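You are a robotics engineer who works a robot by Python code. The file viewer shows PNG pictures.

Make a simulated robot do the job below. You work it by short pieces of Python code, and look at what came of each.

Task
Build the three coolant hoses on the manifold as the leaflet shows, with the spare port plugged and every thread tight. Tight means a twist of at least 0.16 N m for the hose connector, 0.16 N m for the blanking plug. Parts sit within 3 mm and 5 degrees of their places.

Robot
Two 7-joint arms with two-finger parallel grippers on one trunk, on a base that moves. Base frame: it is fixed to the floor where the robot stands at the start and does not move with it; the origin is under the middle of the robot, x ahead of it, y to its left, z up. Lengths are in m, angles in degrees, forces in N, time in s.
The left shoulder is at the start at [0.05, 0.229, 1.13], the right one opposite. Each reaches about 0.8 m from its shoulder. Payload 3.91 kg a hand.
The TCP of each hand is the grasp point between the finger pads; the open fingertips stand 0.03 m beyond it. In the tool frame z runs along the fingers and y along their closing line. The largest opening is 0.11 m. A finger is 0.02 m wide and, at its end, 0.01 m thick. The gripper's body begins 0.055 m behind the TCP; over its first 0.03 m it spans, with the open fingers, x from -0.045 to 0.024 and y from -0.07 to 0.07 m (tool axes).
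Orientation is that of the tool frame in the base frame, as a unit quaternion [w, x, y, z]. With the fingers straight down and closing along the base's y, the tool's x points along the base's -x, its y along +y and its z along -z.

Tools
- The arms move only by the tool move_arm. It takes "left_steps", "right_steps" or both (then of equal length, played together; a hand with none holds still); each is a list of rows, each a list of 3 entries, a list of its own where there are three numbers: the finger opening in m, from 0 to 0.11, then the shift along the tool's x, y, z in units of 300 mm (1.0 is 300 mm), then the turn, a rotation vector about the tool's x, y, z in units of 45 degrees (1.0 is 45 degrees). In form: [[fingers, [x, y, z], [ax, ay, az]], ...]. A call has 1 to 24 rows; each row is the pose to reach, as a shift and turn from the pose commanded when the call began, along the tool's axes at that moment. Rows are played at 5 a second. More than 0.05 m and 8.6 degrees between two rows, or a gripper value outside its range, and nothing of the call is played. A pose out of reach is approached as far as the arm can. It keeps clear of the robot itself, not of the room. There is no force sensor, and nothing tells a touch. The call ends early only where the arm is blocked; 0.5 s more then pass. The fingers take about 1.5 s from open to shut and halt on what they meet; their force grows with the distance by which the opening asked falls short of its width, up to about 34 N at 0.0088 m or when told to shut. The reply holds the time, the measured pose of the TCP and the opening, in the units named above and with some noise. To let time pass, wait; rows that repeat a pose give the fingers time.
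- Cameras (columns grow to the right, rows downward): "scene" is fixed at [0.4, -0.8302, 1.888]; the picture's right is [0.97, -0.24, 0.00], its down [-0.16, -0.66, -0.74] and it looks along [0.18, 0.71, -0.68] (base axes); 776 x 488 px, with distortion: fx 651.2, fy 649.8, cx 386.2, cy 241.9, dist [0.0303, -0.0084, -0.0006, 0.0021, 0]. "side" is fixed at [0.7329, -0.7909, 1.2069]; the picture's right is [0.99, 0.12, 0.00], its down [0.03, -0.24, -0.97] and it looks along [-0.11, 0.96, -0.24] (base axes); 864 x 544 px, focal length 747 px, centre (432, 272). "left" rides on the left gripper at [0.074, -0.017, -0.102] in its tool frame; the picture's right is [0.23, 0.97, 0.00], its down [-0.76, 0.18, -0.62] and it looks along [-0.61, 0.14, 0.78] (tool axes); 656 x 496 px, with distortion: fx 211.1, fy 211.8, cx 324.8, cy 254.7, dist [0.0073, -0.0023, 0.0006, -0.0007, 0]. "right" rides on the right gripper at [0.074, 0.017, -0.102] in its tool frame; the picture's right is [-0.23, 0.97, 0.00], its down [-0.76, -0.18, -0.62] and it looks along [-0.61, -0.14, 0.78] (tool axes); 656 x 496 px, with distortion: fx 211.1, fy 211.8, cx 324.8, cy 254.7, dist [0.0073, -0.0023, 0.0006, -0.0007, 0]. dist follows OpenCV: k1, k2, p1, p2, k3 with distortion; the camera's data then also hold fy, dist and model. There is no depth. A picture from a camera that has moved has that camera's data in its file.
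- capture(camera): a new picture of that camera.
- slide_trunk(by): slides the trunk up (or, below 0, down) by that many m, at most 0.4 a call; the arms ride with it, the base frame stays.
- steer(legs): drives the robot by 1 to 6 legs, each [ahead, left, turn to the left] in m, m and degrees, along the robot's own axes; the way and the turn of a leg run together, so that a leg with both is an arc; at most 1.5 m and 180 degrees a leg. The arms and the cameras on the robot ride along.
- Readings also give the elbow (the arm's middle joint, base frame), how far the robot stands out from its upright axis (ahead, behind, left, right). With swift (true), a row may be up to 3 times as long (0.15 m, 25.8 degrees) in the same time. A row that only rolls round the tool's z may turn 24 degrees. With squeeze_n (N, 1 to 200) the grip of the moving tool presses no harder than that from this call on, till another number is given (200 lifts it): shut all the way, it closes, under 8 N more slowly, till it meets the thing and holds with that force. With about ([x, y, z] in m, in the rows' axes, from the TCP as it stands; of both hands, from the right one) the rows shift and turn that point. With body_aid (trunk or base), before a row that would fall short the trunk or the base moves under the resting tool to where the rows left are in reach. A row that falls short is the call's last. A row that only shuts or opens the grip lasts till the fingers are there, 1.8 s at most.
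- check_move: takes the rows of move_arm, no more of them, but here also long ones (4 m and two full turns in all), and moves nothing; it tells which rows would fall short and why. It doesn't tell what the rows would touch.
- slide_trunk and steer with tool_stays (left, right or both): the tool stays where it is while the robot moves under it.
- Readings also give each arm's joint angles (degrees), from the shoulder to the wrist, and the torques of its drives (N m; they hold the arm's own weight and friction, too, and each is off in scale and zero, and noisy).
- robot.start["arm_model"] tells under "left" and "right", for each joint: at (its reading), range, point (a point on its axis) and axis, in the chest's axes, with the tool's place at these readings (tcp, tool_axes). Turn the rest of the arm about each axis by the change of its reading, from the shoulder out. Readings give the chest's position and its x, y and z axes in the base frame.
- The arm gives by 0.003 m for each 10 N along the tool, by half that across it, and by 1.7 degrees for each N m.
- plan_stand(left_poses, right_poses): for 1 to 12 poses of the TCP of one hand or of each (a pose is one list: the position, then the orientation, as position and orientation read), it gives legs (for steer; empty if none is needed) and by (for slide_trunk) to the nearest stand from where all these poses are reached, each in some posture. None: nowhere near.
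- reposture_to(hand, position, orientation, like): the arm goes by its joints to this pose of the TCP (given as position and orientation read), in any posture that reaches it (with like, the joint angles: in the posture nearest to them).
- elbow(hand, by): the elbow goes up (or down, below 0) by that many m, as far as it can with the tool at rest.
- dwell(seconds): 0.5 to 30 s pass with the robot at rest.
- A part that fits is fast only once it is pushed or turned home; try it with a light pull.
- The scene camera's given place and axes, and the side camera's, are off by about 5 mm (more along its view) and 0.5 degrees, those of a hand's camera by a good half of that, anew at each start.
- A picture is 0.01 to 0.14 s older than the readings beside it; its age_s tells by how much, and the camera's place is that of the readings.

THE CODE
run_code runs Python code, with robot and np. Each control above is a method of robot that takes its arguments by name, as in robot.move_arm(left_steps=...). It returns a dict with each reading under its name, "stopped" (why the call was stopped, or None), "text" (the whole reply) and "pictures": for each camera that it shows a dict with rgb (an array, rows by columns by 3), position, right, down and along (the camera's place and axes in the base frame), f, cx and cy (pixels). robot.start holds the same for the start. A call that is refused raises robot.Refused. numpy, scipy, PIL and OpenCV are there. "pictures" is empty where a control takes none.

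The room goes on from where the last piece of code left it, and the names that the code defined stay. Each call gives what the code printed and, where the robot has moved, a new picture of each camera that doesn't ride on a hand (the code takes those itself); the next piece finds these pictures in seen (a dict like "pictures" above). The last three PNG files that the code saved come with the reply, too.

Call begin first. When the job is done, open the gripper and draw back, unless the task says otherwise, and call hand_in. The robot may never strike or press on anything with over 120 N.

Request:
begin()

```text
The code runs in /workdir/runs/start0.
t: 0.0
left_position: [0.4781, 0.3245, 1.1296]
left_orientation: [0.0, -0.002, 1.0, 0.0]
left_opening: 0.11
left_joint angles: [105.8, 52.6, -78.0, 84.8, -81.9, 115.2, -144.9]
left_joint torques: [12.38, -1.08, 5.08, 0.46, 0.11, -0.23, 0.0]
left_elbow: [0.2452, 0.4621, 1.19]
right_position: [0.3846, -0.1583, 1.0883]
right_orientation: [0.0, 0.0, 1.0, 0.0]
right_opening: 0.1099
right_joint angles: [91.5, 39.9, -63.0, 112.3, 102.5, -115.2, 75.5]
right_joint torques: [12.72, 0.09, 6.19, -0.36, -0.09, 0.05, -0.01]
right_elbow: [0.2994, -0.4132, 1.1463]
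trunk travel left (down, up): [-0.35, 0.153]
robot x, y, heading: [0.0017, -0.0007, 0.1]
stands out: [0.526, 0.295, 0.529, 0.483]
chest position: [-0.0001, -0.0002, 1.1298]
chest axes: [[1.0, 0.0, 0.0], [0.0, 1.0, 0.0], [0.0, 0.0, 1.0]]
at 0 s; pictures: scene, side
```

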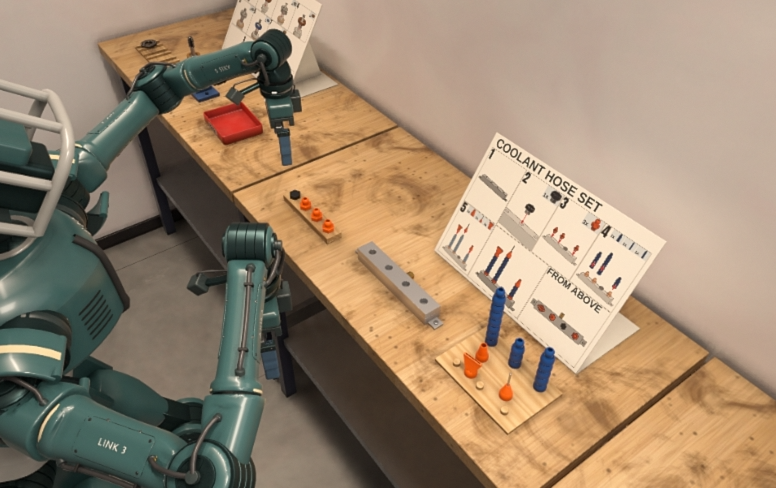

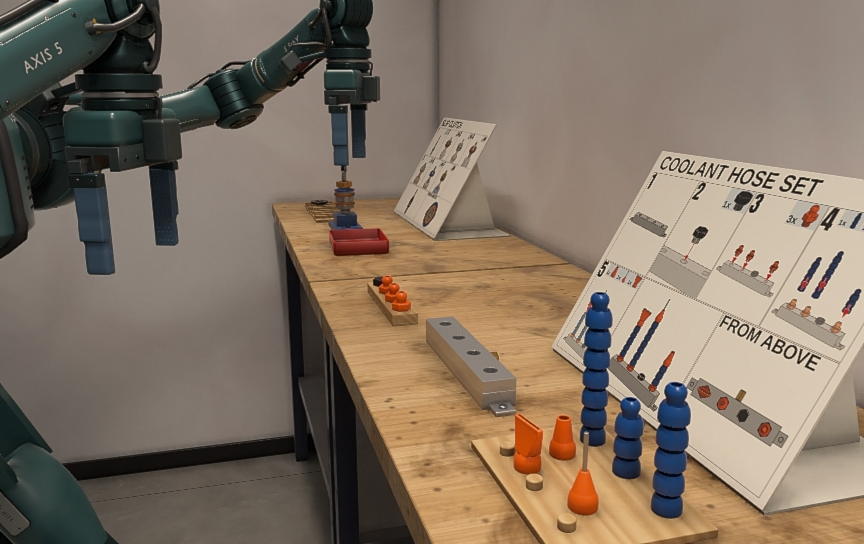

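```python
from PIL import Image
import cv2, json
print(robot.start.keys())
print(robot.start['text'])
print(robot.start['arm_model'])
P=robot.start['pictures']
for k in P:
    print(k,{a:b for a,b in P[k].items() if a!='rgb'})
def crop(img,x0,y0,x1,y1,s,name):
    im=Image.fromarray(img[y0:y1,x0:x1]).resize((int((x1-x0)*s),int((y1-y0)*s)),Image.BICUBIC); im.save(name)
crop(P['scene']['rgb'],420,120,680,380,4,'a.png')
crop(P['side']['rgb'],540,140,864,520,3,'b.png')
```

```text
dict_keys(['stopped', 'text', 't', 'left_position', 'left_orientation', 'left_opening', 'left_joint angles', 'left_joint torques', 'left_elbow', 'right_position', 'right_orientation', 'right_opening', 'right_joint angles', 'right_joint torques', 'right_elbow', 'trunk travel left (down, up)', 'robot x, y, heading', 'stands out', 'chest position', 'chest axes', 'pictures', 'arm_model'])
t: 0.0
left_position: [0.4781, 0.3245, 1.1296]
left_orientation: [0.0, -0.002, 1.0, 0.0]
left_opening: 0.11
left_joint angles: [105.8, 52.6, -78.0, 84.8, -81.9, 115.2, -144.9]
left_joint torques: [12.38, -1.08, 5.08, 0.46, 0.11, -0.23, 0.0]
left_elbow: [0.2452, 0.4621, 1.19]
right_position: [0.3846, -0.1583, 1.0883]
right_orientation: [0.0, 0.0, 1.0, 0.0]
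right_opening: 0.1099
right_joint angles: [91.5, 39.9, -63.0, 112.3, 102.5, -115.2, 75.5]
right_joint torques: [12.72, 0.09, 6.19, -0.36, -0.09, 0.05, -0.01]
right_elbow: [0.2994, -0.4132, 1.1463]
trunk travel left (down, up): [-0.35, 0.153]
robot x, y, heading: [0.0017, -0.0007, 0.1]
stands out: [0.526, 0.295, 0.529, 0.483]
chest position: [-0.0001, -0.0002, 1.1298]
chest axes: [[1.0, 0.0, 0.0], [0.0, 1.0, 0.0], [0.0, 0.0, 1.0]]
{'left': {'at': [105.8, 52.56, -77.98, 84.77, -81.91, 115.16, -144.89], 'range': [[-66.0, 170.0], [-23.0, 147.0], [-147.0, 147.0], [2.0, 144.0], [-164.0, 164.0], [-115.0, 115.0], [-172.0, 172.0]], 'point': [[0.05, 0.1646, 0.0], [0.05, 0.229, 0.0], [0.1044, 0.3028, 0.0154], [0.2452, 0.4632, 0.0595], [0.3267, 0.4302, 0.1029], [0.4778, 0.3242, 0.1897], [0.4778, 0.3242, 0.1347]], 'axis': [[0.0, -1.0, 0.0], [-0.2722, 0.0, 0.9622], [-0.585, -0.794, -0.1655], [0.4254, -0.1266, -0.8961], [-0.741, 0.5197, -0.4252], [0.5743, 0.8187, -0.0001], [0.0, 0.0001, 1.0]], 'slides': [False, False, False, False, False, False, False], 'tcp': [0.4778, 0.3242, -0.0003], 'tool_axes': [[-1.0, -0.0011, 0.0], [-0.0011, 1.0, -0.0001], [0.0, -0.0001, -1.0]]}, 'right': {'at': [91.48, 39.86, -63.05, 112.3, 102.49, -115.17, 75.52], 'range': [[-66.0, 170.0], [-23.0, 147.0], [-147.0, 147.0], [2.0, 144.0], [-164.0, 164.0], [-115.0, 115.0], [-172.0, 172.0]], 'point': [[0.05, -0.1646, 0.0], [0.05, -0.229, 0.0], [0.1214, -0.2886, 0.0018], [0.2991, -0.414, 0.0155], [0.3393, -0.3365, 0.0602], [0.3854, -0.1578, 0.147], [0.3854, -0.1578, 0.092]], 'axis': [[0.0, -1.0, 0.0], [0.0258, 0.0, -0.9997], [0.7674, -0.6409, 0.0198], [-0.3133, -0.3479, 0.8836], [0.2264, 0.8763, 0.4253], [0.9682, -0.2501, 0.0], [0.0, 0.0, -1.0]], 'slides': [False, False, False, False, False, False, False], 'tcp': [0.3854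, -0.1578, -0.043], 'tool_axes': [[-1.0, 0.0001, 0.0], [0.0001, 1.0, 0.0], [0.0, 0.0, -1.0]]}}
scene {'position': array([ 0.4   , -0.8302,  1.888 ]), 'right': array([ 0.9704, -0.2415,  0.    ]), 'down': array([-0.1635, -0.6572, -0.7358]), 'along': array([ 0.1777,  0.714 , -0.6772]), 'f': 651.2, 'cx': 386.2, 'cy': 241.9, 'fy': 649.8, 'dist': array([ 0.0303, -0.0084, -0.0006,  0.0021,  0.    ]), 'model': 'radial', 'age_s': 0.048}
right {'position': array([ 0.3121, -0.1407,  1.1894]), 'right': array([2.275e-01, 9.738e-01, 3.000e-04]), 'down': array([ 0.7625, -0.1783,  0.622 ]), 'along': array([ 0.6057, -0.1412, -0.783 ]), 'f': 211.1, 'cx': 324.8, 'cy': 254.7, 'fy': 211.8, 'dist': array([ 0.0073, -0.0023,  0.0006, -0.0007,  0.    ]), 'model': 'radial', 'age_s': 0.047}
left {'position': array([0.4049, 0.3066, 1.2315]), 'right': array([-2.269e-01,  9.739e-01,  7.000e-04]), 'down': array([0.7625, 0.1772, 0.6223]), 'along': array([ 0.6059,  0.1417, -0.7828]), 'f': 211.1, 'cx': 324.8, 'cy': 254.7, 'fy': 211.8, 'dist': array([ 0.0073, -0.0023,  0.0006, -0.0007,  0.    ]), 'model': 'radial', 'age_s': 0.053}
side {'position': array([ 0.7329, -0.7909,  1.2069]), 'right': array([0.9933, 0.1152, 0.    ]), 'down': array([ 0.0274, -0.2366, -0.9712]), 'along': array([-0.1119,  0.9648, -0.2382]), 'f': 747.3, 'cx': 432.0, 'cy': 272.0, 'age_s': 0.04}
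at 0 s; pictures: a.png, b.png
```

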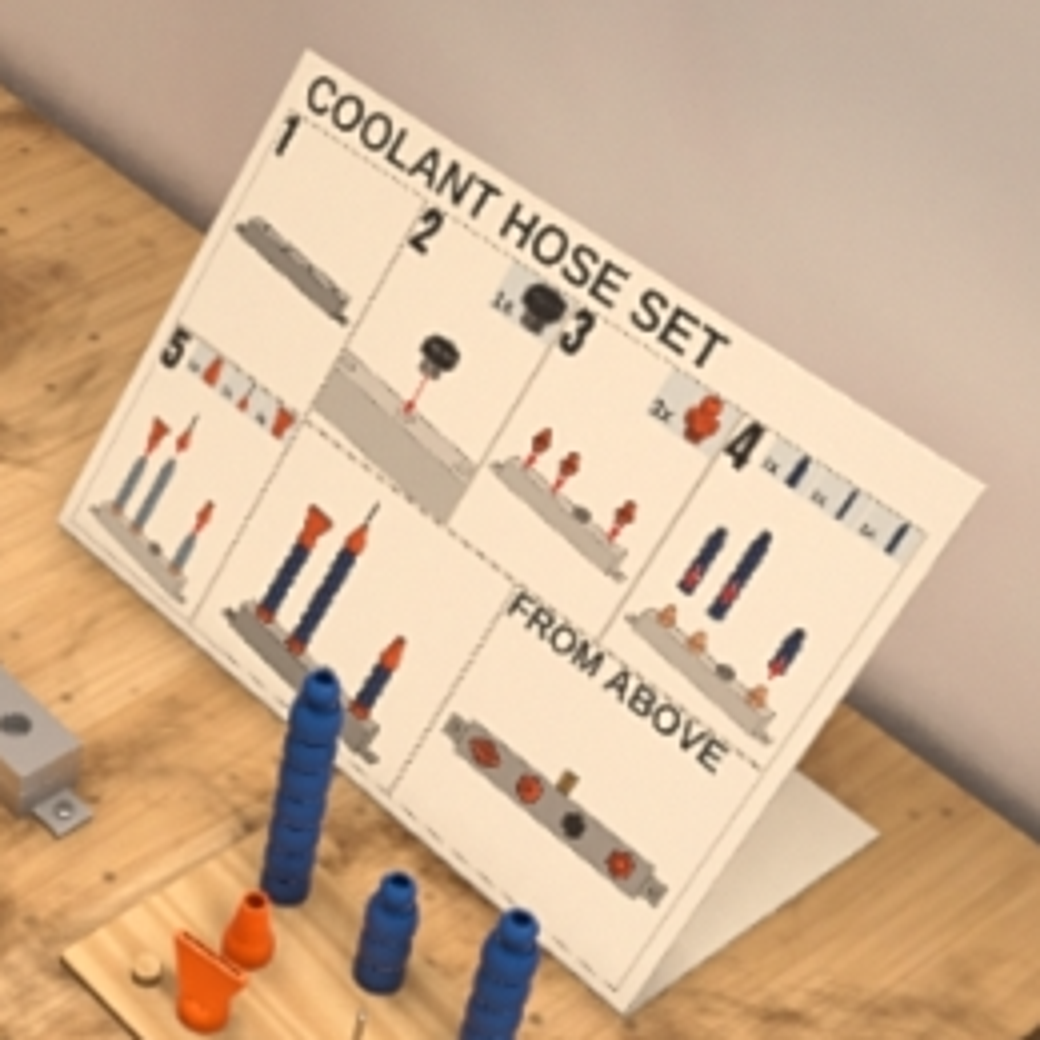

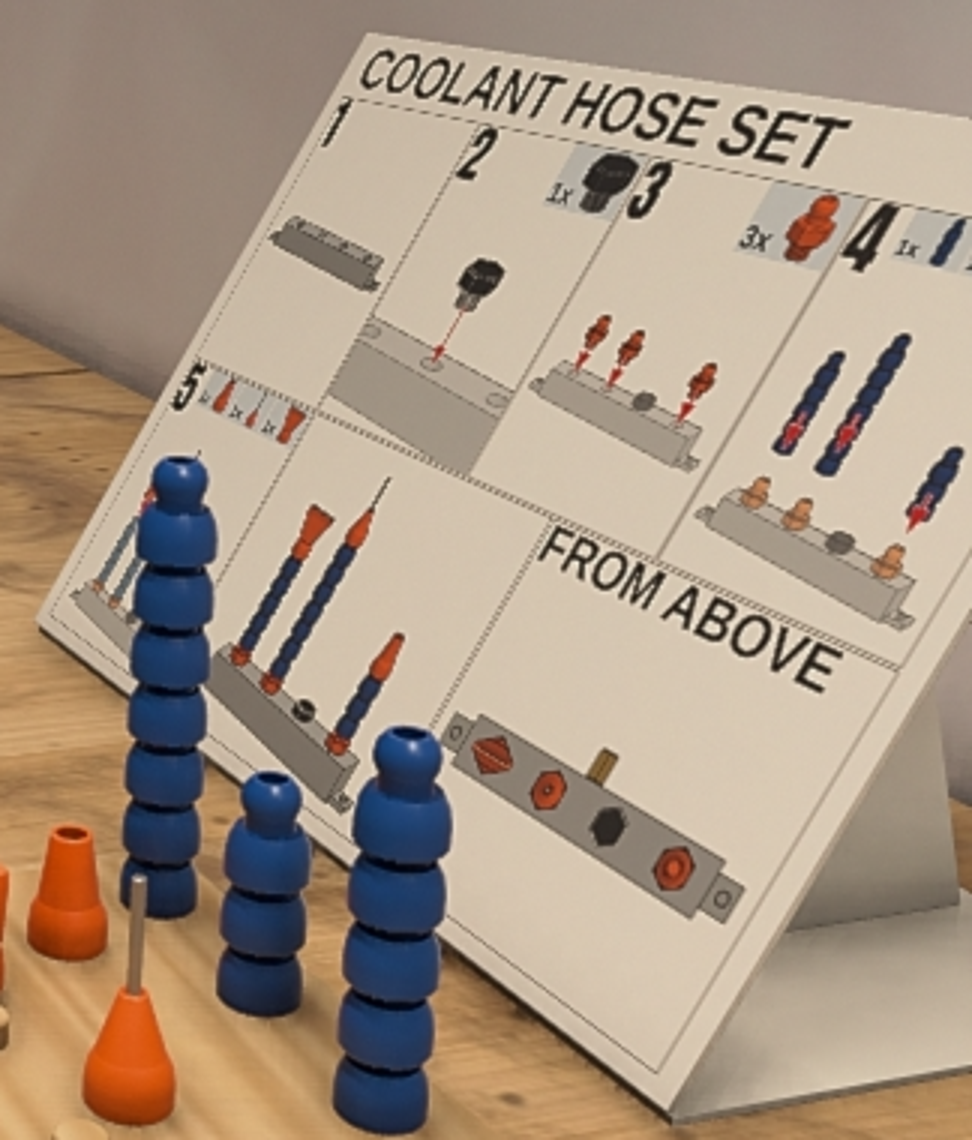

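```python
from scipy.spatial.transform import Rotation as Rot
def Kd(c):
    K=np.array([[c['f'],0,c['cx']],[0,c.get('fy',c['f']),c['cy']],[0,0,1.]])
    d=np.array(c['dist'],float) if 'dist' in c else np.zeros(5)
    return K,d
def Rc(c): return np.array([c['right'],c['down'],c['along']],float)
def ray(c,u,v):
    K,d=Kd(c)
    p=cv2.undistortPoints(np.array([[[u,v]]],float),K,d)[0,0]
    r=Rc(c).T@np.array([p[0],p[1],1.]); return np.array(c['position'],float),r/np.linalg.norm(r)
def proj(c,X):
    K,d=Kd(c); X=np.atleast_2d(np.array(X,float))
    Y=(X-np.array(c['position']))@Rc(c).T
    p,_=cv2.projectPoints(Y,np.zeros(3),np.zeros(3),K,d)
    return p.reshape(-1,2).squeeze()
def tri(obs):
    A=np.zeros((3,3));b=np.zeros(3)
    for c,u,v in obs:
        o,r=ray(c,u,v);M=np.eye(3)-np.outer(r,r);A+=M;b+=M@o
    X=np.linalg.solve(A,b)
    return X,[np.round(proj(c,X)-[u,v],1) for c,u,v in obs]
def onz(c,u,v,z):
    o,r=ray(c,u,v);return o+r*(z-o[2])/r[2]
np.set_printoptions(precision=4,suppress=True,linewidth=160)
crop(P['scene']['rgb'],270,170,460,340,6,'a.png')
crop(P['side']['rgb'],350,260,540,430,6,'b.png')
crop(P['scene']['rgb'],420,270,580,440,6,'c.png')
```

```text
at 0 s; pictures: a.png, b.png, c.png
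```

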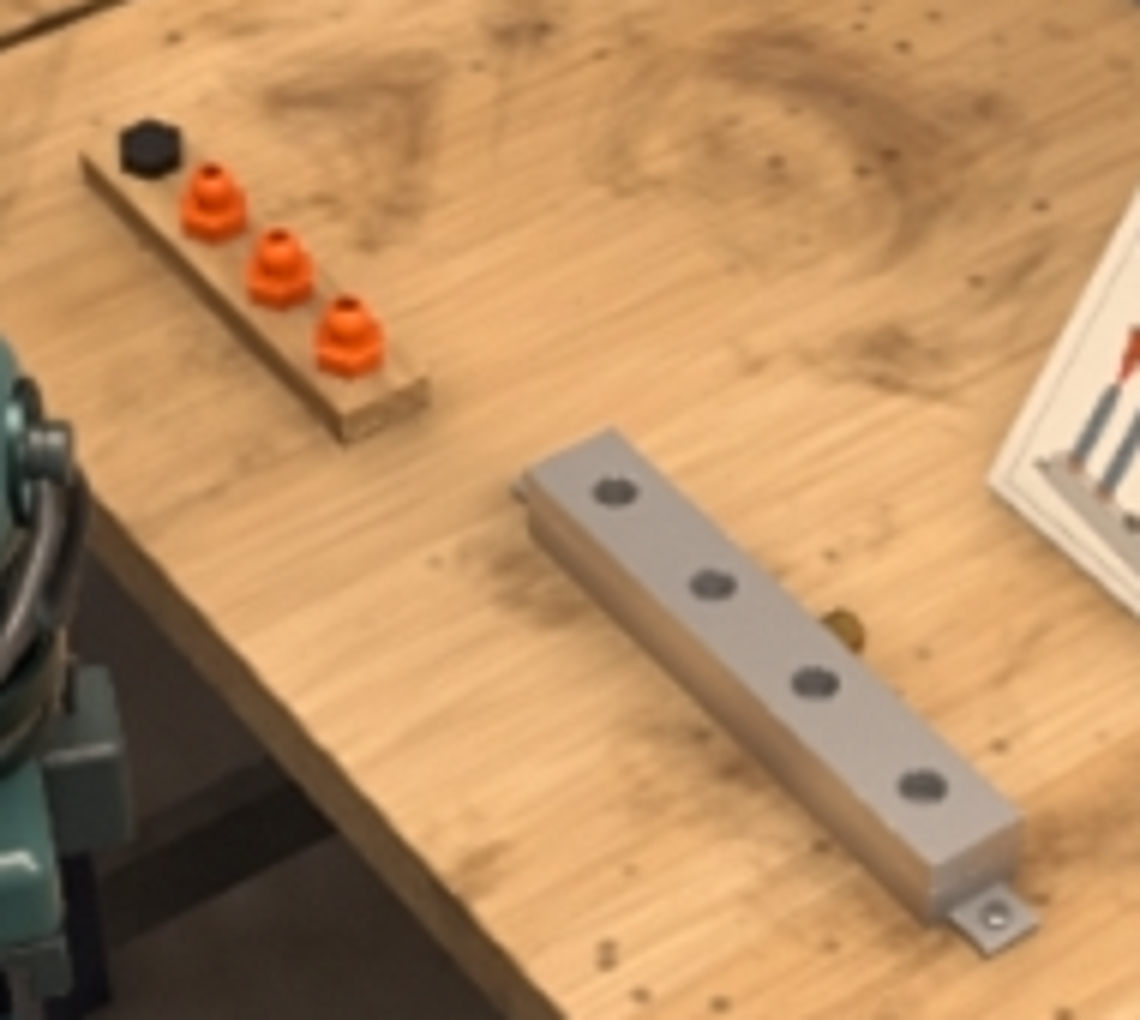

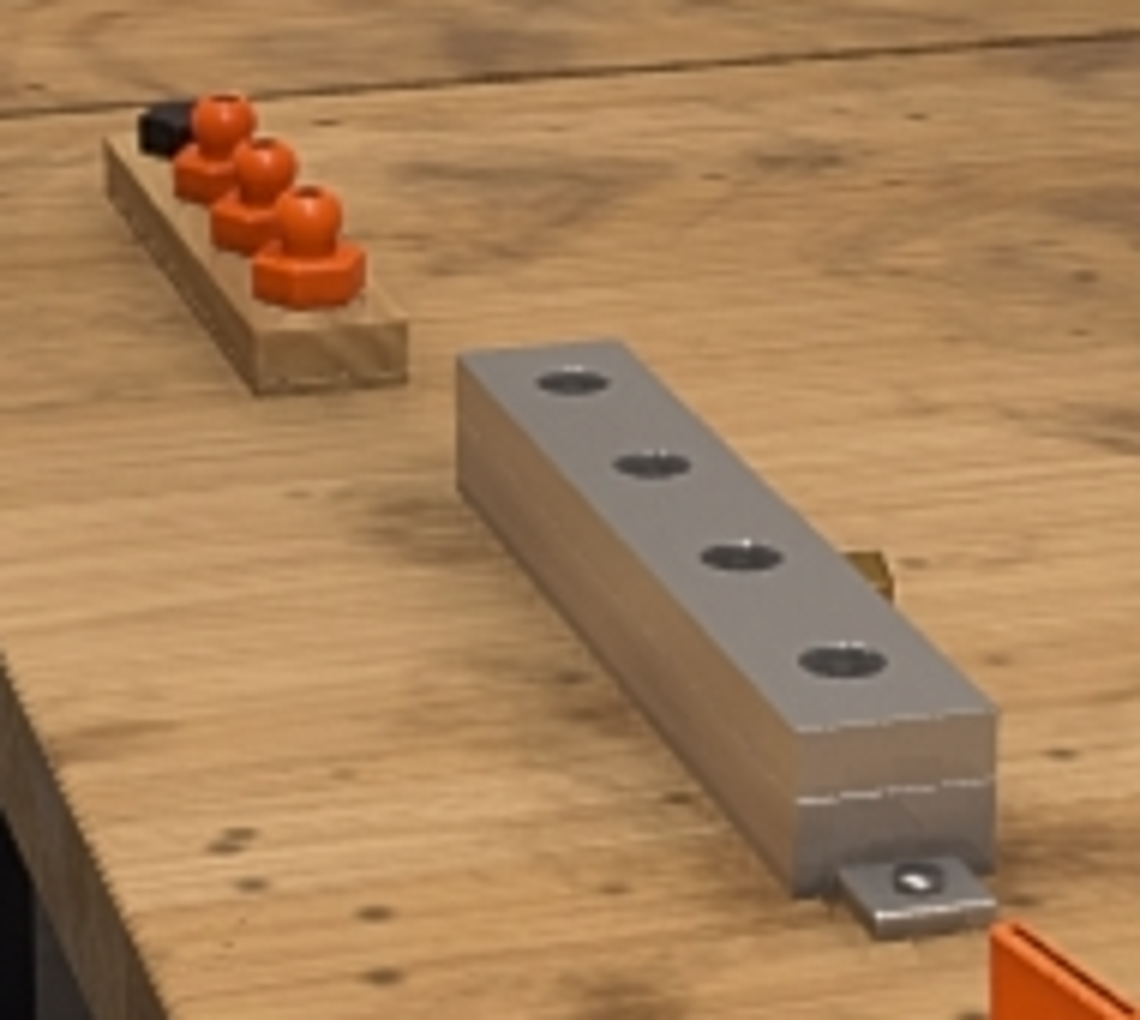

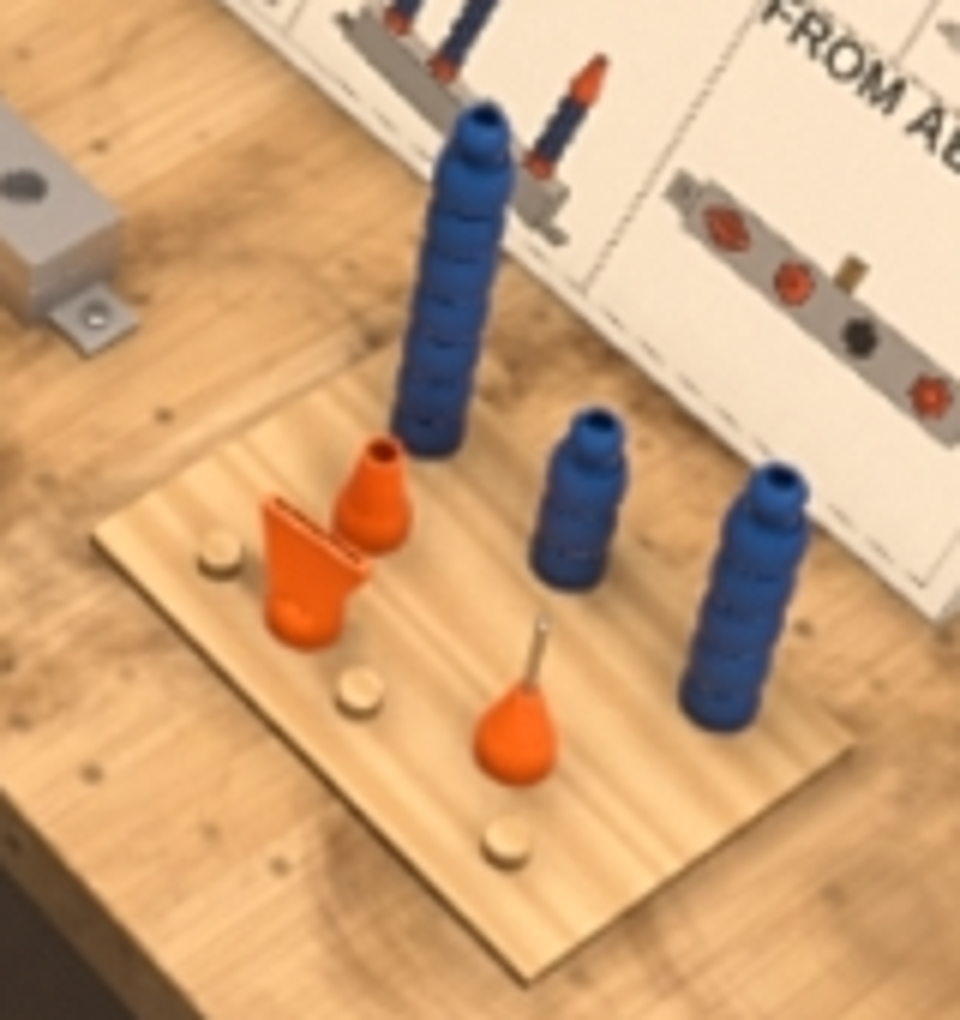

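```python
S,D=P['scene'],P['side']
def cv_(x,y,x0,y0,s): return (x0+x/s-0.5,y0+y/s-0.5)
pairs={'h1':((615,491),(573,382)),'h2':((713,585),(652,465)),'h3':((815,683),(741,556)),'h4':((922,787),(843,661)),
'c3':((348,303),(311,191)),'c2':((279,236),(267,142)),'c1':((211,170),(225,97)),'mcorner':((933,868),(799,730)),'mcornerb':((930,925),(795,897)),'mfar':((612,428),(621,340)),'mfar2':((524,472),(458,357)),'strip':((344,447),(255,394))}
for k,(a,b) in pairs.items():
    print(k,*tri([(S,*cv_(*a,270,170,6)),(D,*cv_(*b,350,260,6))]))
pairs={'long':((486,114),(180,460)),'short':((599,419),(271,778)),'med':((781,476),(408,735)),'round':((384,450),(71,832)),'needle':((544,622),(139,878))}
for k,(a,b) in pairs.items():
    print(k,*tri([(S,*cv_(*a,420,270,6)),(D,*cv_(*b,540,140,3))]))
print(tri([(S,497,132),(D,662,151)]),tri([(S,435,250),(D,553,349)]),tri([(S,576,373),(D,764,512)]))
print(onz(S,233,193,0.85),onz(S,497,487,0.85))
```

```text
h1 [0.6304 0.2098 0.8834] [array([ 1.9, -1.5]), array([-3.5,  1.7])]
h2 [0.6538 0.1526 0.8832] [array([ 1.9, -1.5]), array([-3.6,  1.7])]
h3 [0.677  0.0958 0.8832] [array([ 2. , -1.5]), array([-3.9,  1.9])]
h4 [0.7004 0.0395 0.8825] [array([ 2.2, -1.6]), array([-4.3,  2.1])]
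c3 [0.5503 0.326  0.896 ] [array([ 1.7, -1.4]), array([-2.9,  1.5])]
c2 [0.5309 0.3724 0.8966] [array([ 1.7, -1.4]), array([-2.9,  1.4])]
c1 [0.511  0.4203 0.8968] [array([ 1.7, -1.3]), array([-2.7,  1.4])]
mcorner [0.6936 0.0032 0.8823] [array([ 2.2, -1.6]), array([-4.5,  2.2])]
mcornerb [0.6941 0.0071 0.847 ] [array([ 1.8, -1.3]), array([-3.6,  1.8])]
mfar [0.638  0.2451 0.8829] [array([ 2.1, -1.6]), array([-3.8,  1.8])]
mfar2 [0.6002 0.2303 0.8819] [array([ 2.1, -1.6]), array([-3.7,  1.8])]
strip [0.5402 0.2945 0.8501] [array([ 1.7, -1.4]), array([-3. ,  1.5])]
long [ 0.8087 -0.0791  1.0127] [array([ 2.6, -1.3]), array([-5.2,  2.1])]
short [ 0.8341 -0.1381  0.9288] [array([ 2.8, -1.5]), array([-6.1,  2.3])]
med [ 0.8594 -0.2005  0.9697] [array([ 3.1, -1.4]), array([-7. ,  2.4])]
round [ 0.7773 -0.1081  0.8942] [array([ 2.4, -1.5]), array([-5.2,  2.3])]
needle [ 0.7898 -0.2025  0.9242] [array([ 2.6, -1.6]), array([-6.1,  2.6])]
(array([0.9185, 0.2569, 1.1229]), [array([ 2.6, -1.1]), array([-4.3,  1.7])]) (array([0.7818, 0.2129, 0.8501]), [array([ 2.2, -1.3]), array([-3.9,  1.7])]) (array([ 0.9445, -0.1844,  0.8493]), [array([ 3.5, -1.3]), array([-8.4,  2.2])])
[0.3362 0.5387 0.85  ] [ 0.7051 -0.3658  0.85  ]
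at 0 s; pictures: none, as the robot has not moved
```

```python
import time,datetime
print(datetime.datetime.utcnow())
rs=[robot.capture(camera='side') for i in range(6)]
print(rs[0]['text'])
print(np.std([r['left_position'] for r in rs],0),np.std([r['left_orientation'] for r in rs],0),np.std([r['left_joint torques'] for r in rs],0),np.std([r['left_joint angles'] for r in rs],0))
print([r['t'] for r in rs])
av=np.mean([r['pictures']['side']['rgb'] for r in rs],0).astype(np.uint8)
rs2=[robot.capture(camera='scene') for i in range(6)]
av2=np.mean([r['pictures']['scene']['rgb'] for r in rs2],0).astype(np.uint8)
src=np.float32([[496,132],[666,241],[576,373],[434,250]])
W,H=1290,960
M=cv2.getPerspectiveTransform(src,np.float32([[0,0],[W,0],[W,H],[0,H]]))
Image.fromarray(cv2.warpPerspective(av2,M,(W,H),flags=cv2.INTER_CUBIC)).save('a.png')
TL=np.array([0.9185,0.2569,1.1229]);BL=np.array([0.7818,0.2129,0.8501]);BR=np.array([0.9445,-0.1844,0.8493])
TR=TL+BR-BL
o=proj(D,TL)-[662,151]
src=np.float32([[662,151],proj(D,TR)-np.array([-9,2]),[764,512],[553,349]])
M=cv2.getPerspectiveTransform(src,np.float32([[0,0],[W,0],[W,H],[0,H]]))
Image.fromarray(cv2.warpPerspective(av,M,(W,H),flags=cv2.INTER_CUBIC)).save('b.png')
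```

```text
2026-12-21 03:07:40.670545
taken
Traceback (most recent call last):
  File "code4", line 6, in <module>
    print(np.std([r['left_position'] for r in rs],0),np.std([r['left_orientation'] for r in rs],0),np.std([r['left_joint torques'] for r in rs],0),np.std([r['left_joint angles'] for r in rs],0))
                  ~^^^^^^^^^^^^^^^^^
KeyError: 'left_position'
at 0 s; pictures: none, as the robot has not moved
```

```python
print(rs[0].keys())
rd=[robot.dwell(seconds=0.5) for i in range(8)]
for k in ['left_position','left_orientation','left_joint torques','left_joint angles','robot x, y, heading','chest position','left_opening']:
    print(k,np.mean([r[k] for r in rd],0),np.std([r[k] for r in rd],0))
av=np.mean([r['pictures']['side']['rgb'] for r in rs],0).astype(np.uint8)
rs2=[robot.capture(camera='scene') for i in range(6)]
av2=np.mean([r['pictures']['scene']['rgb'] for r in rs2],0).astype(np.uint8)
src=np.float32([[496,132],[666,241],[576,373],[434,250]])
W,H=1290,960
M=cv2.getPerspectiveTransform(src,np.float32([[0,0],[W,0],[W,H],[0,H]]))
Image.fromarray(cv2.warpPerspective(av2,M,(W,H),flags=cv2.INTER_CUBIC)).save('a.png')
TL=np.array([0.9185,0.2569,1.1229]);BL=np.array([0.7818,0.2129,0.8501]);BR=np.array([0.9445,-0.1844,0.8493])
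TR=TL+BR-BL
src=np.float32([[662,151],proj(D,TR)-np.array([-9,2]),[764,512],[553,349]])
M=cv2.getPerspectiveTransform(src,np.float32([[0,0],[W,0],[W,H],[0,H]]))
Image.fromarray(cv2.warpPerspective(av,M,(W,H),flags=cv2.INTER_CUBIC)).save('b.png')
```

```text
dict_keys(['stopped', 'text', 'taken', 'pictures'])
left_position [0.4781 0.3245 1.1295] [0. 0. 0.]
left_orientation [ 0.    -0.002  1.     0.   ] [0. 0. 0. 0.]
left_joint torques [12.1475 -1.0288  4.9263  0.2     0.0738 -0.1875 -0.0075] [0.1522 0.1615 0.2586 0.121  0.0367 0.0238 0.0179]
left_joint angles [ 105.8   52.6  -78.    84.8  -81.9  115.2 -144.9] [0. 0. 0. 0. 0. 0. 0.]
robot x, y, heading [ 0.0017 -0.0007  0.1   ] [0. 0. 0.]
chest position [-0.0001 -0.0002  1.1298] [0. 0. 0.]
left_opening 0.11 0.0
at 4 s; pictures: scene, side, a.png, b.png
```

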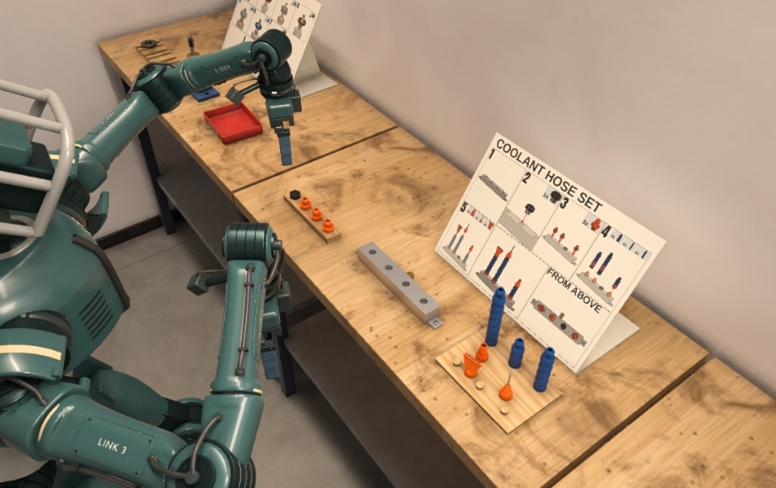

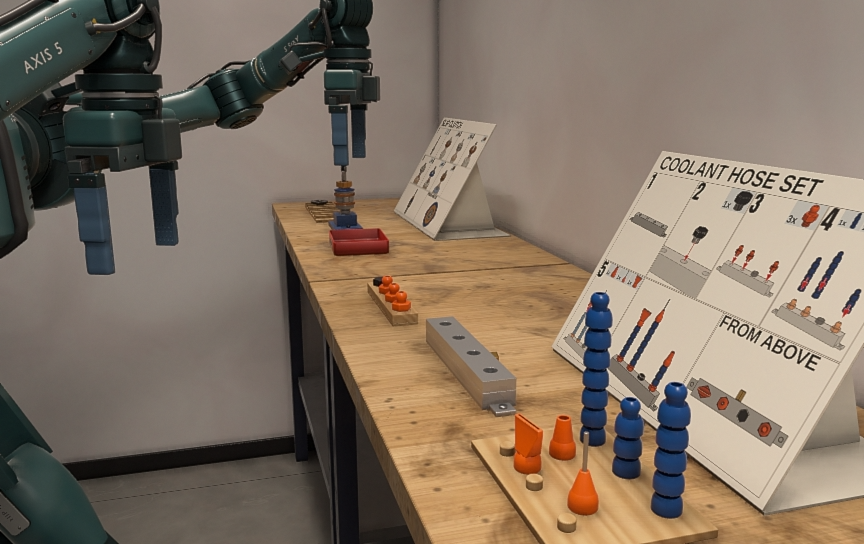

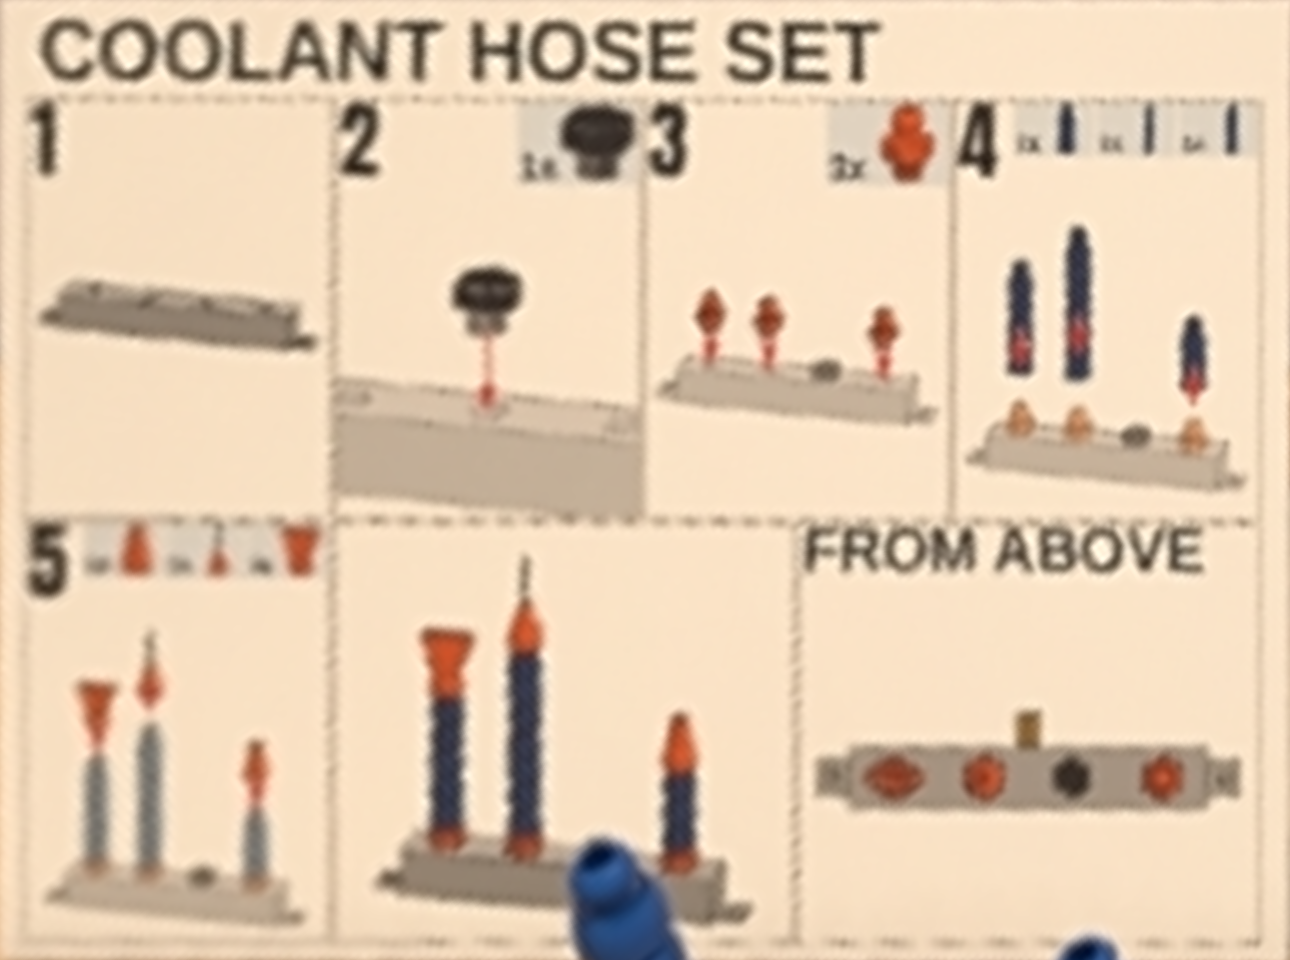

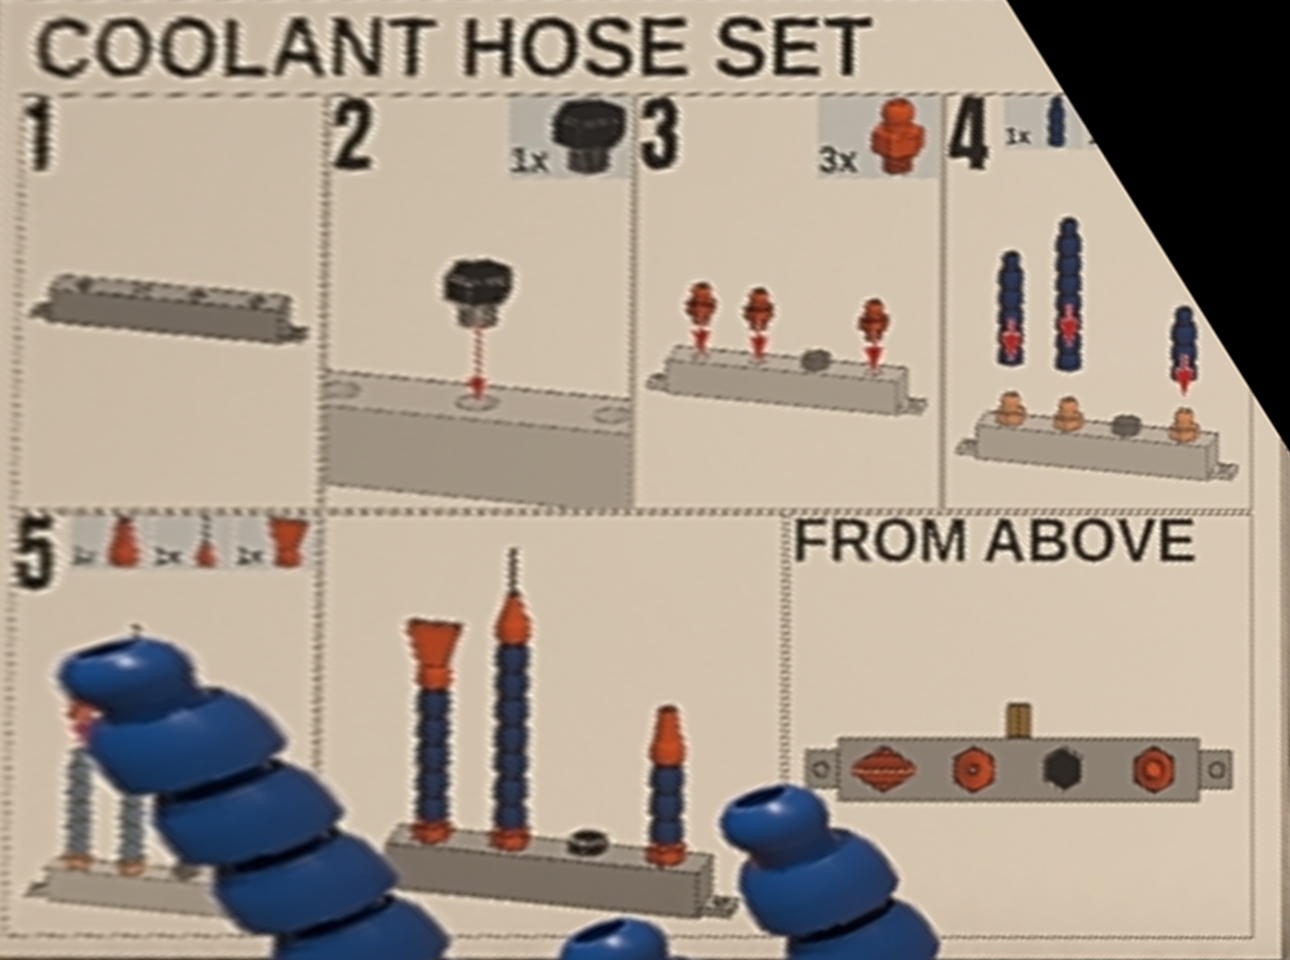

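```python
r=robot.slide_trunk(by=0.11)
print(r['text'])
r=robot.steer(legs=[[0,0,22.2],[0.13,-0.17,0]])
print(r['text'])
for h in ['left','right']:
    c=robot.capture(camera=h)['pictures'][h]
    Image.fromarray(c['rgb']).resize((1312,992),Image.BICUBIC).save(h+'.png')
```

```text
t: 6.0
left_position: [0.4781, 0.3251, 1.2394]
left_orientation: [-0.001, -0.002, 1.0, 0.0]
left_opening: 0.11
left_joint angles: [106.0, 52.6, -78.1, 84.7, -81.8, 115.2, -144.9]
left_joint torques: [12.87, -1.03, 5.16, 0.38, 0.12, -0.21, 0.08]
left_elbow: [0.242, 0.4651, 1.2992]
right_position: [0.3859, -0.1575, 1.1972]
right_orientation: [0.0, 0.0, 1.0, 0.0]
right_opening: 0.1099
right_joint angles: [91.6, 39.9, -63.1, 112.3, 102.6, -115.1, 75.5]
right_joint torques: [12.92, -0.51, 6.23, -0.5, 0.02, -0.05, 0.03]
right_elbow: [0.3005, -0.4136, 1.2555]
trunk travel left (down, up): [-0.46, 0.043]
robot x, y, heading: [0.0017, -0.0007, 0.1]
stands out: [0.526, 0.295, 0.529, 0.483]
chest position: [0.0006, 0.0002, 1.2384]
chest axes: [[1.0, 0.0, -0.0002], [0.0, 1.0, 0.0], [0.0002, 0.0, 1.0]]
t: 9.2
left_position: [0.5058, 0.3718, 1.2392]
left_orientation: [-0.001, -0.192, 0.981, 0.001]
left_opening: 0.11
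left_joint angles: [106.0, 52.5, -78.1, 84.7, -81.8, 115.2, -144.9]
left_joint torques: [12.65, -0.68, 5.06, 0.65, 0.12, -0.18, 0.0]
left_elbow: [0.2392, 0.4135, 1.3021]
right_position: [0.6019, -0.1101, 1.1973]
right_orientation: [-0.001, -0.191, 0.982, 0.0]
right_opening: 0.1099
right_joint angles: [91.7, 39.9, -63.1, 112.2, 102.7, -115.2, 75.5]
right_joint torques: [12.87, -0.21, 6.15, -0.47, -0.04, 0.01, 0.0]
right_elbow: [0.6183, -0.3779, 1.2539]
trunk travel left (down, up): [-0.459, 0.044]
robot x, y, heading: [0.1834, -0.1092, 22.3]
stands out: [0.526, 0.295, 0.528, 0.483]
chest position: [0.1862, -0.107, 1.2391]
chest axes: [[0.9268, 0.3755, -0.0008], [-0.3755, 0.9268, 0.0005], [0.0009, -0.0002, 1.0]]
at 9 s; pictures: scene, side, left.png, right.png
```

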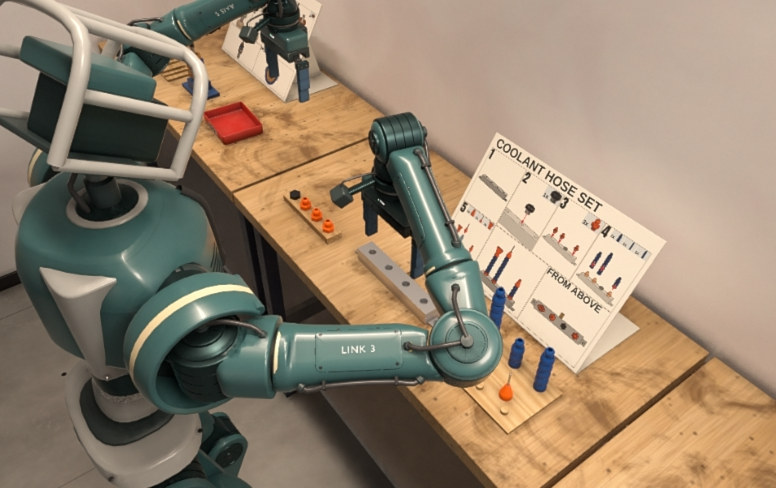

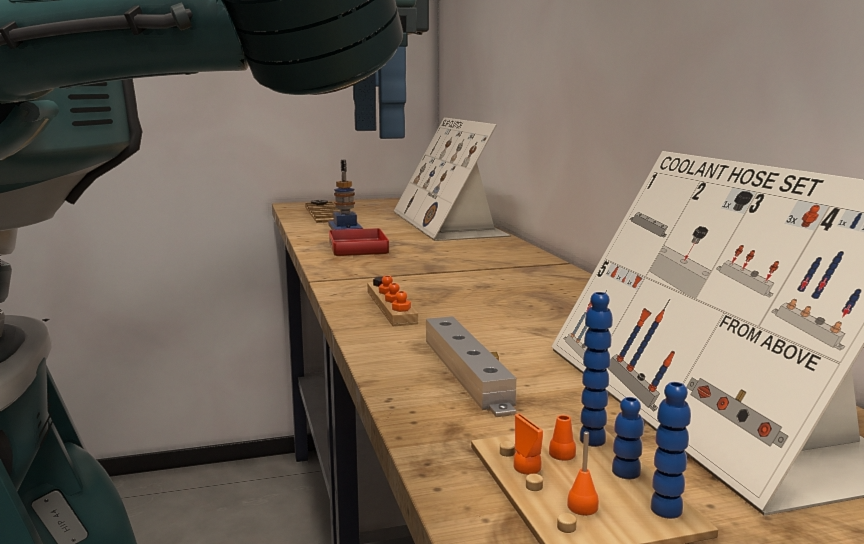

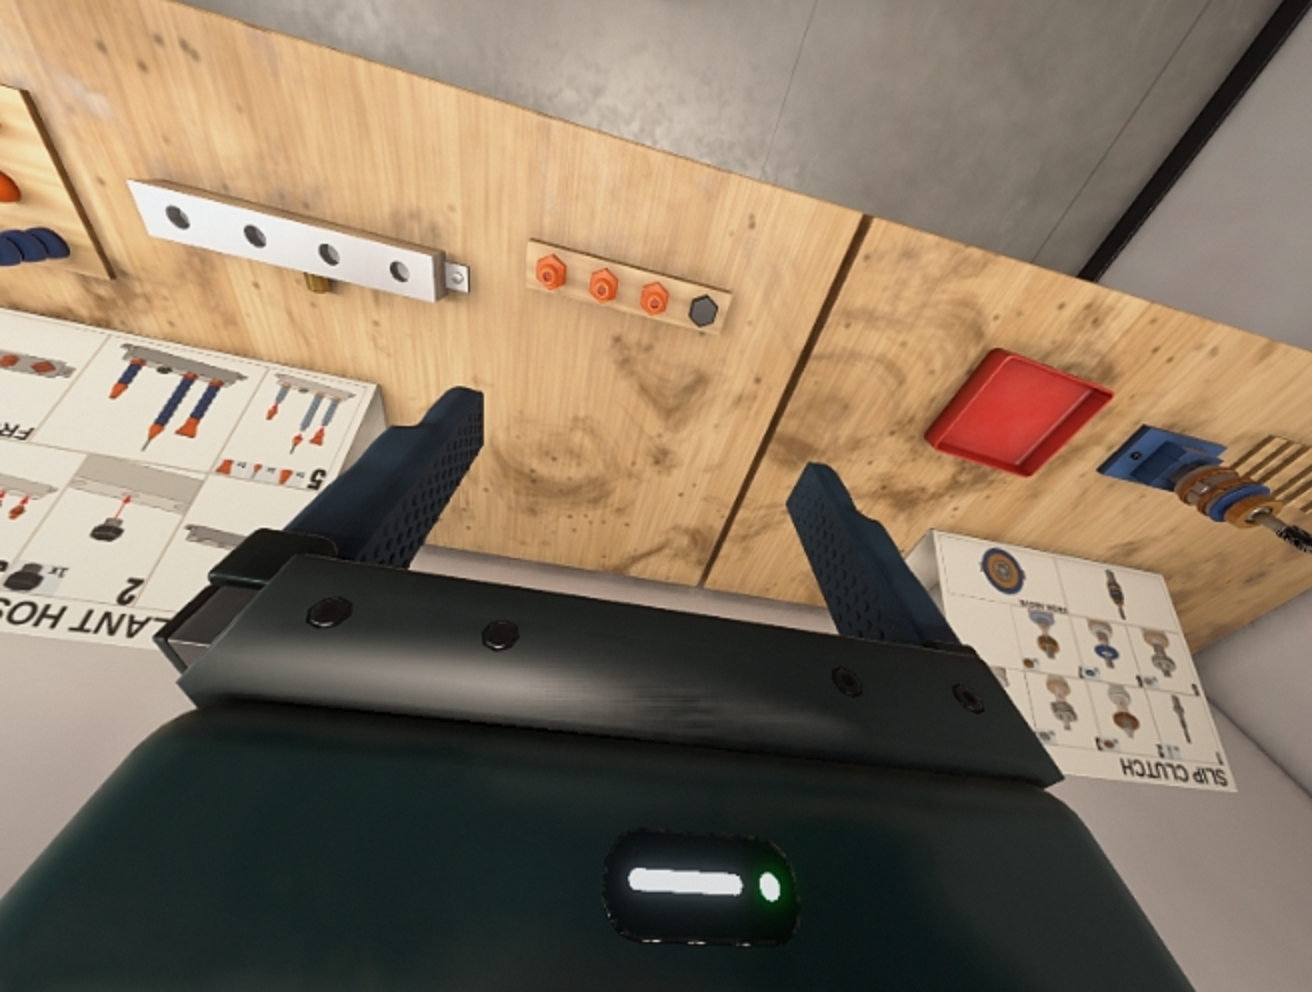

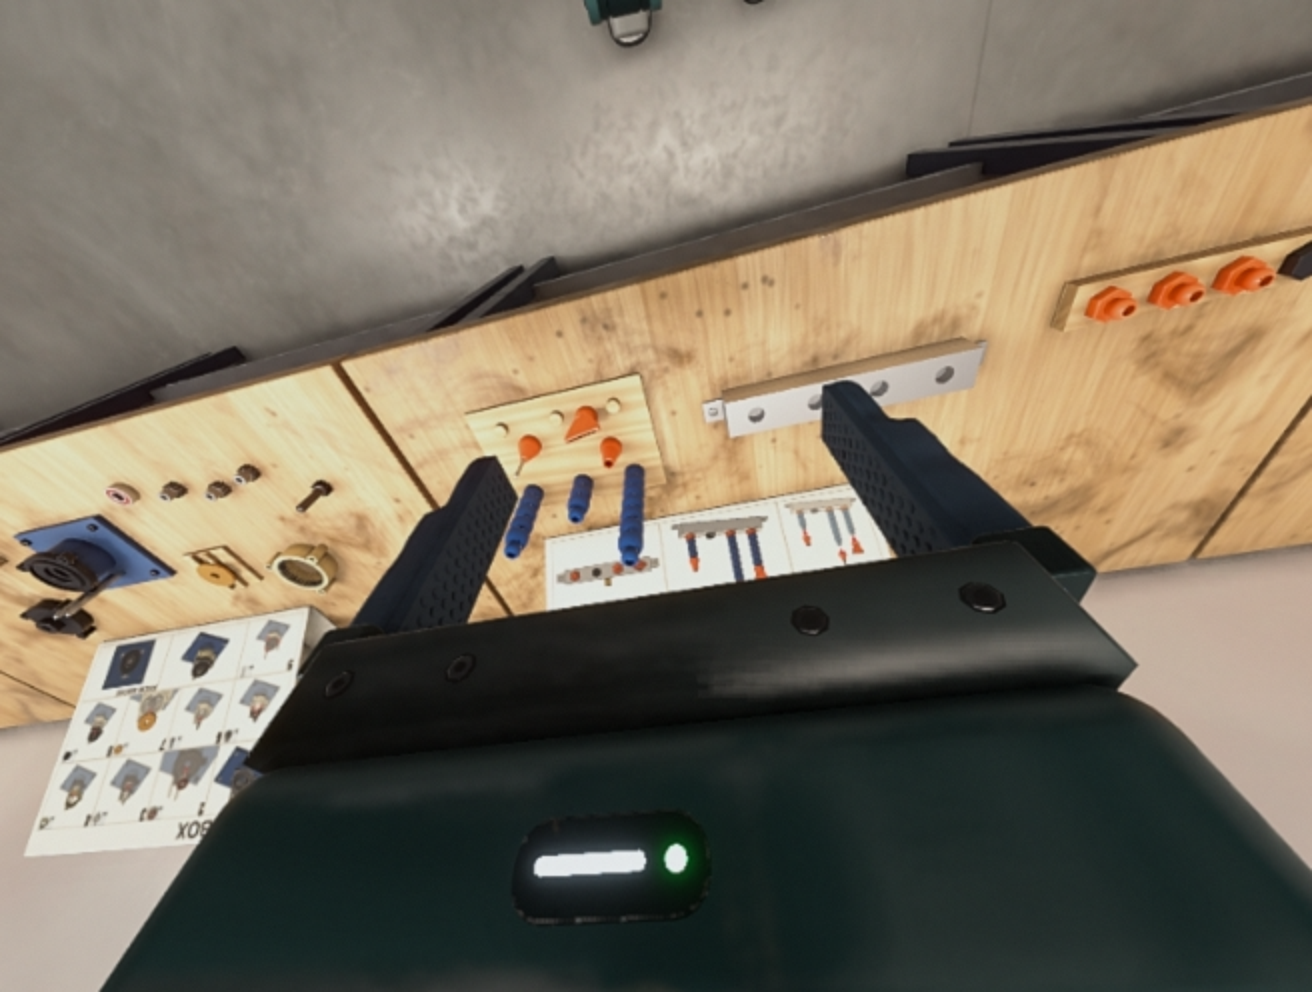

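```python
YAW0=22.3
RW=Rot.from_euler('z',YAW0,degrees=True).as_matrix()   # table->world
DOWN=np.diag([-1.,1,-1])
def Ryaw(y): return Rot.from_euler('z',y,degrees=True).as_matrix()@DOWN
def q2R(q): return Rot.from_quat([q[1],q[2],q[3],q[0]]).as_matrix()
def R2q(R):
    q=Rot.from_matrix(R).as_quat(); return [float(q[3]),float(q[0]),float(q[1]),float(q[2])]
def meas(r,h): return RW.T@np.array(r[h+'_position']),RW.T@q2R(r[h+'_orientation'])
def yawof(R):
    M=R@DOWN; return np.degrees(np.arctan2(M[1,0]-M[0,1],M[0,0]+M[1,1]))
last=r
CMD={}
for h in ['left','right']:
    p,R=meas(r,h); CMD[h]={'p':p,'R':Ryaw(yawof(R)),'g':0.11}
    print(h,p,yawof(R))
LOG=[]
def rows_for(h,poses):
    c=CMD[h]; rows=[]
    for p,R,g in poses:
        sh=c['R'].T@(np.array(p)-c['p'])/0.3
        rv=Rot.from_matrix(c['R'].T@R).as_rotvec(degrees=True)/45
        rows.append([float(g),[float(x) for x in sh],[float(x) for x in rv]])
    return rows
def play(h,poses,**kw):
    global last
    r=robot.move_arm(**{h+'_steps':rows_for(h,poses)},**kw)
    last=r
    p,R,g=poses[-1]
    pm,Rm=meas(r,h)
    if r['stopped']:
        print('STOPPED',r['stopped']); CMD[h]={'p':pm,'R':Rm,'g':g}
    else:
        CMD[h]={'p':np.array(p,float),'R':R,'g':g}
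    LOG.append((h,CMD[h]['p'].copy(),CMD[h]['R'].copy(),pm,Rm,np.array(r[h+'_joint angles']),np.array(r[h+'_joint torques']),r[h+'_opening'],r['t']))
    return r
def status(h,tag=''):
    pm,Rm=meas(last,h);c=CMD[h]
    print(tag,h[0],'cmd',c['p'],'yaw %.1f'%yawof(c['R']),'err mm',np.round((pm-c['p'])*1000,1),'rot',np.round(Rot.from_matrix(Rm@c['R'].T).as_rotvec(degrees=True),2),'open',last[h+'_opening'],'j',last[h+'_joint angles'],'tq',last[h+'_joint torques'])
def go(h,p=None,yaw=None,g=None,R=None,step=0.03,astep=None,v=True,**kw):
    c=CMD[h]; p0,R0=c['p'].copy(),c['R'].copy()
    p=p0 if p is None else np.array(p,float)
    if R is None: R=R0 if yaw is None else Ryaw(yaw)
    g=c['g'] if g is None else g
    rv=Rot.from_matrix(R0.T@R).as_rotvec()
    dist=np.linalg.norm(p-p0)
    if astep is None: astep=8.0
    n=max(1,int(np.ceil(dist/step-1e-9)),int(np.ceil(np.degrees(np.linalg.norm(rv))/astep-1e-9)))
    poses=[(p0+(p-p0)*i/n,R0@Rot.from_rotvec(rv*i/n).as_matrix(),g) for i in range(1,n+1)]
    for i in range(0,n,20):
        r=play(h,poses[i:i+20],**kw)
        if r['stopped']: break
    if v: status(h)
    return r
def camT(c):
    c=dict(c)
    for k in ['position','right','down','along']: c[k]=RW.T@np.array(c[k])
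    return c
SHOTS=[]
def shot(h,name=None,n=1,s=2,box=None):
    cs=[robot.capture(camera=h)['pictures'][h] for i in range(n)]
    c=camT(cs[-1]); c['rgb']=np.round(np.mean([x['rgb'] for x in cs],0)).astype(np.uint8)
    c['h']=h
    if h in CMD:
        c['cp']=CMD[h]['p'].copy(); c['cR']=CMD[h]['R'].copy(); c['mp'],c['mR']=meas(last,h); c['j']=np.array(last[h+'_joint angles'])
    SHOTS.append(c)
    if name:
        b=box or (0,0,c['rgb'].shape[1],c['rgb'].shape[0])
        crop(c['rgb'],*b,s,name)
    return c
HOLE=[RW.T@np.array(x) for x in [[0.6304,0.2098,0.8834],[0.6538,0.1526,0.8832],[0.677,0.0958,0.8832],[0.7004,0.0395,0.8825]]]
print(HOLE)
go('left',[0.63,0.10,1.05],yaw=0)
c=shot('left','left.png')
```

```text
left [0.6091 0.1521 1.2392] -0.15225769731185188
right [ 0.5151 -0.3303  1.1973] -0.28667165260703703
[array([ 0.6629, -0.0451,  0.8834]), array([ 0.6628, -0.1069,  0.8832]), array([ 0.6627, -0.1683,  0.8832]), array([ 0.663 , -0.2292,  0.8825])]
 l cmd [0.63 0.1  1.05] yaw 0.0 err mm [ 0.7 -1.   0.8] rot [ 0.    0.   -0.15] open 0.11 j [91.8, 50.7, -92.3, 92.3, -88.9, 89.1, -138.4] tq [12.68, 0.53, 5.46, 0.31, 0.09, -0.18, 0.0]
at 12 s; pictures: scene, side, left.png
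```

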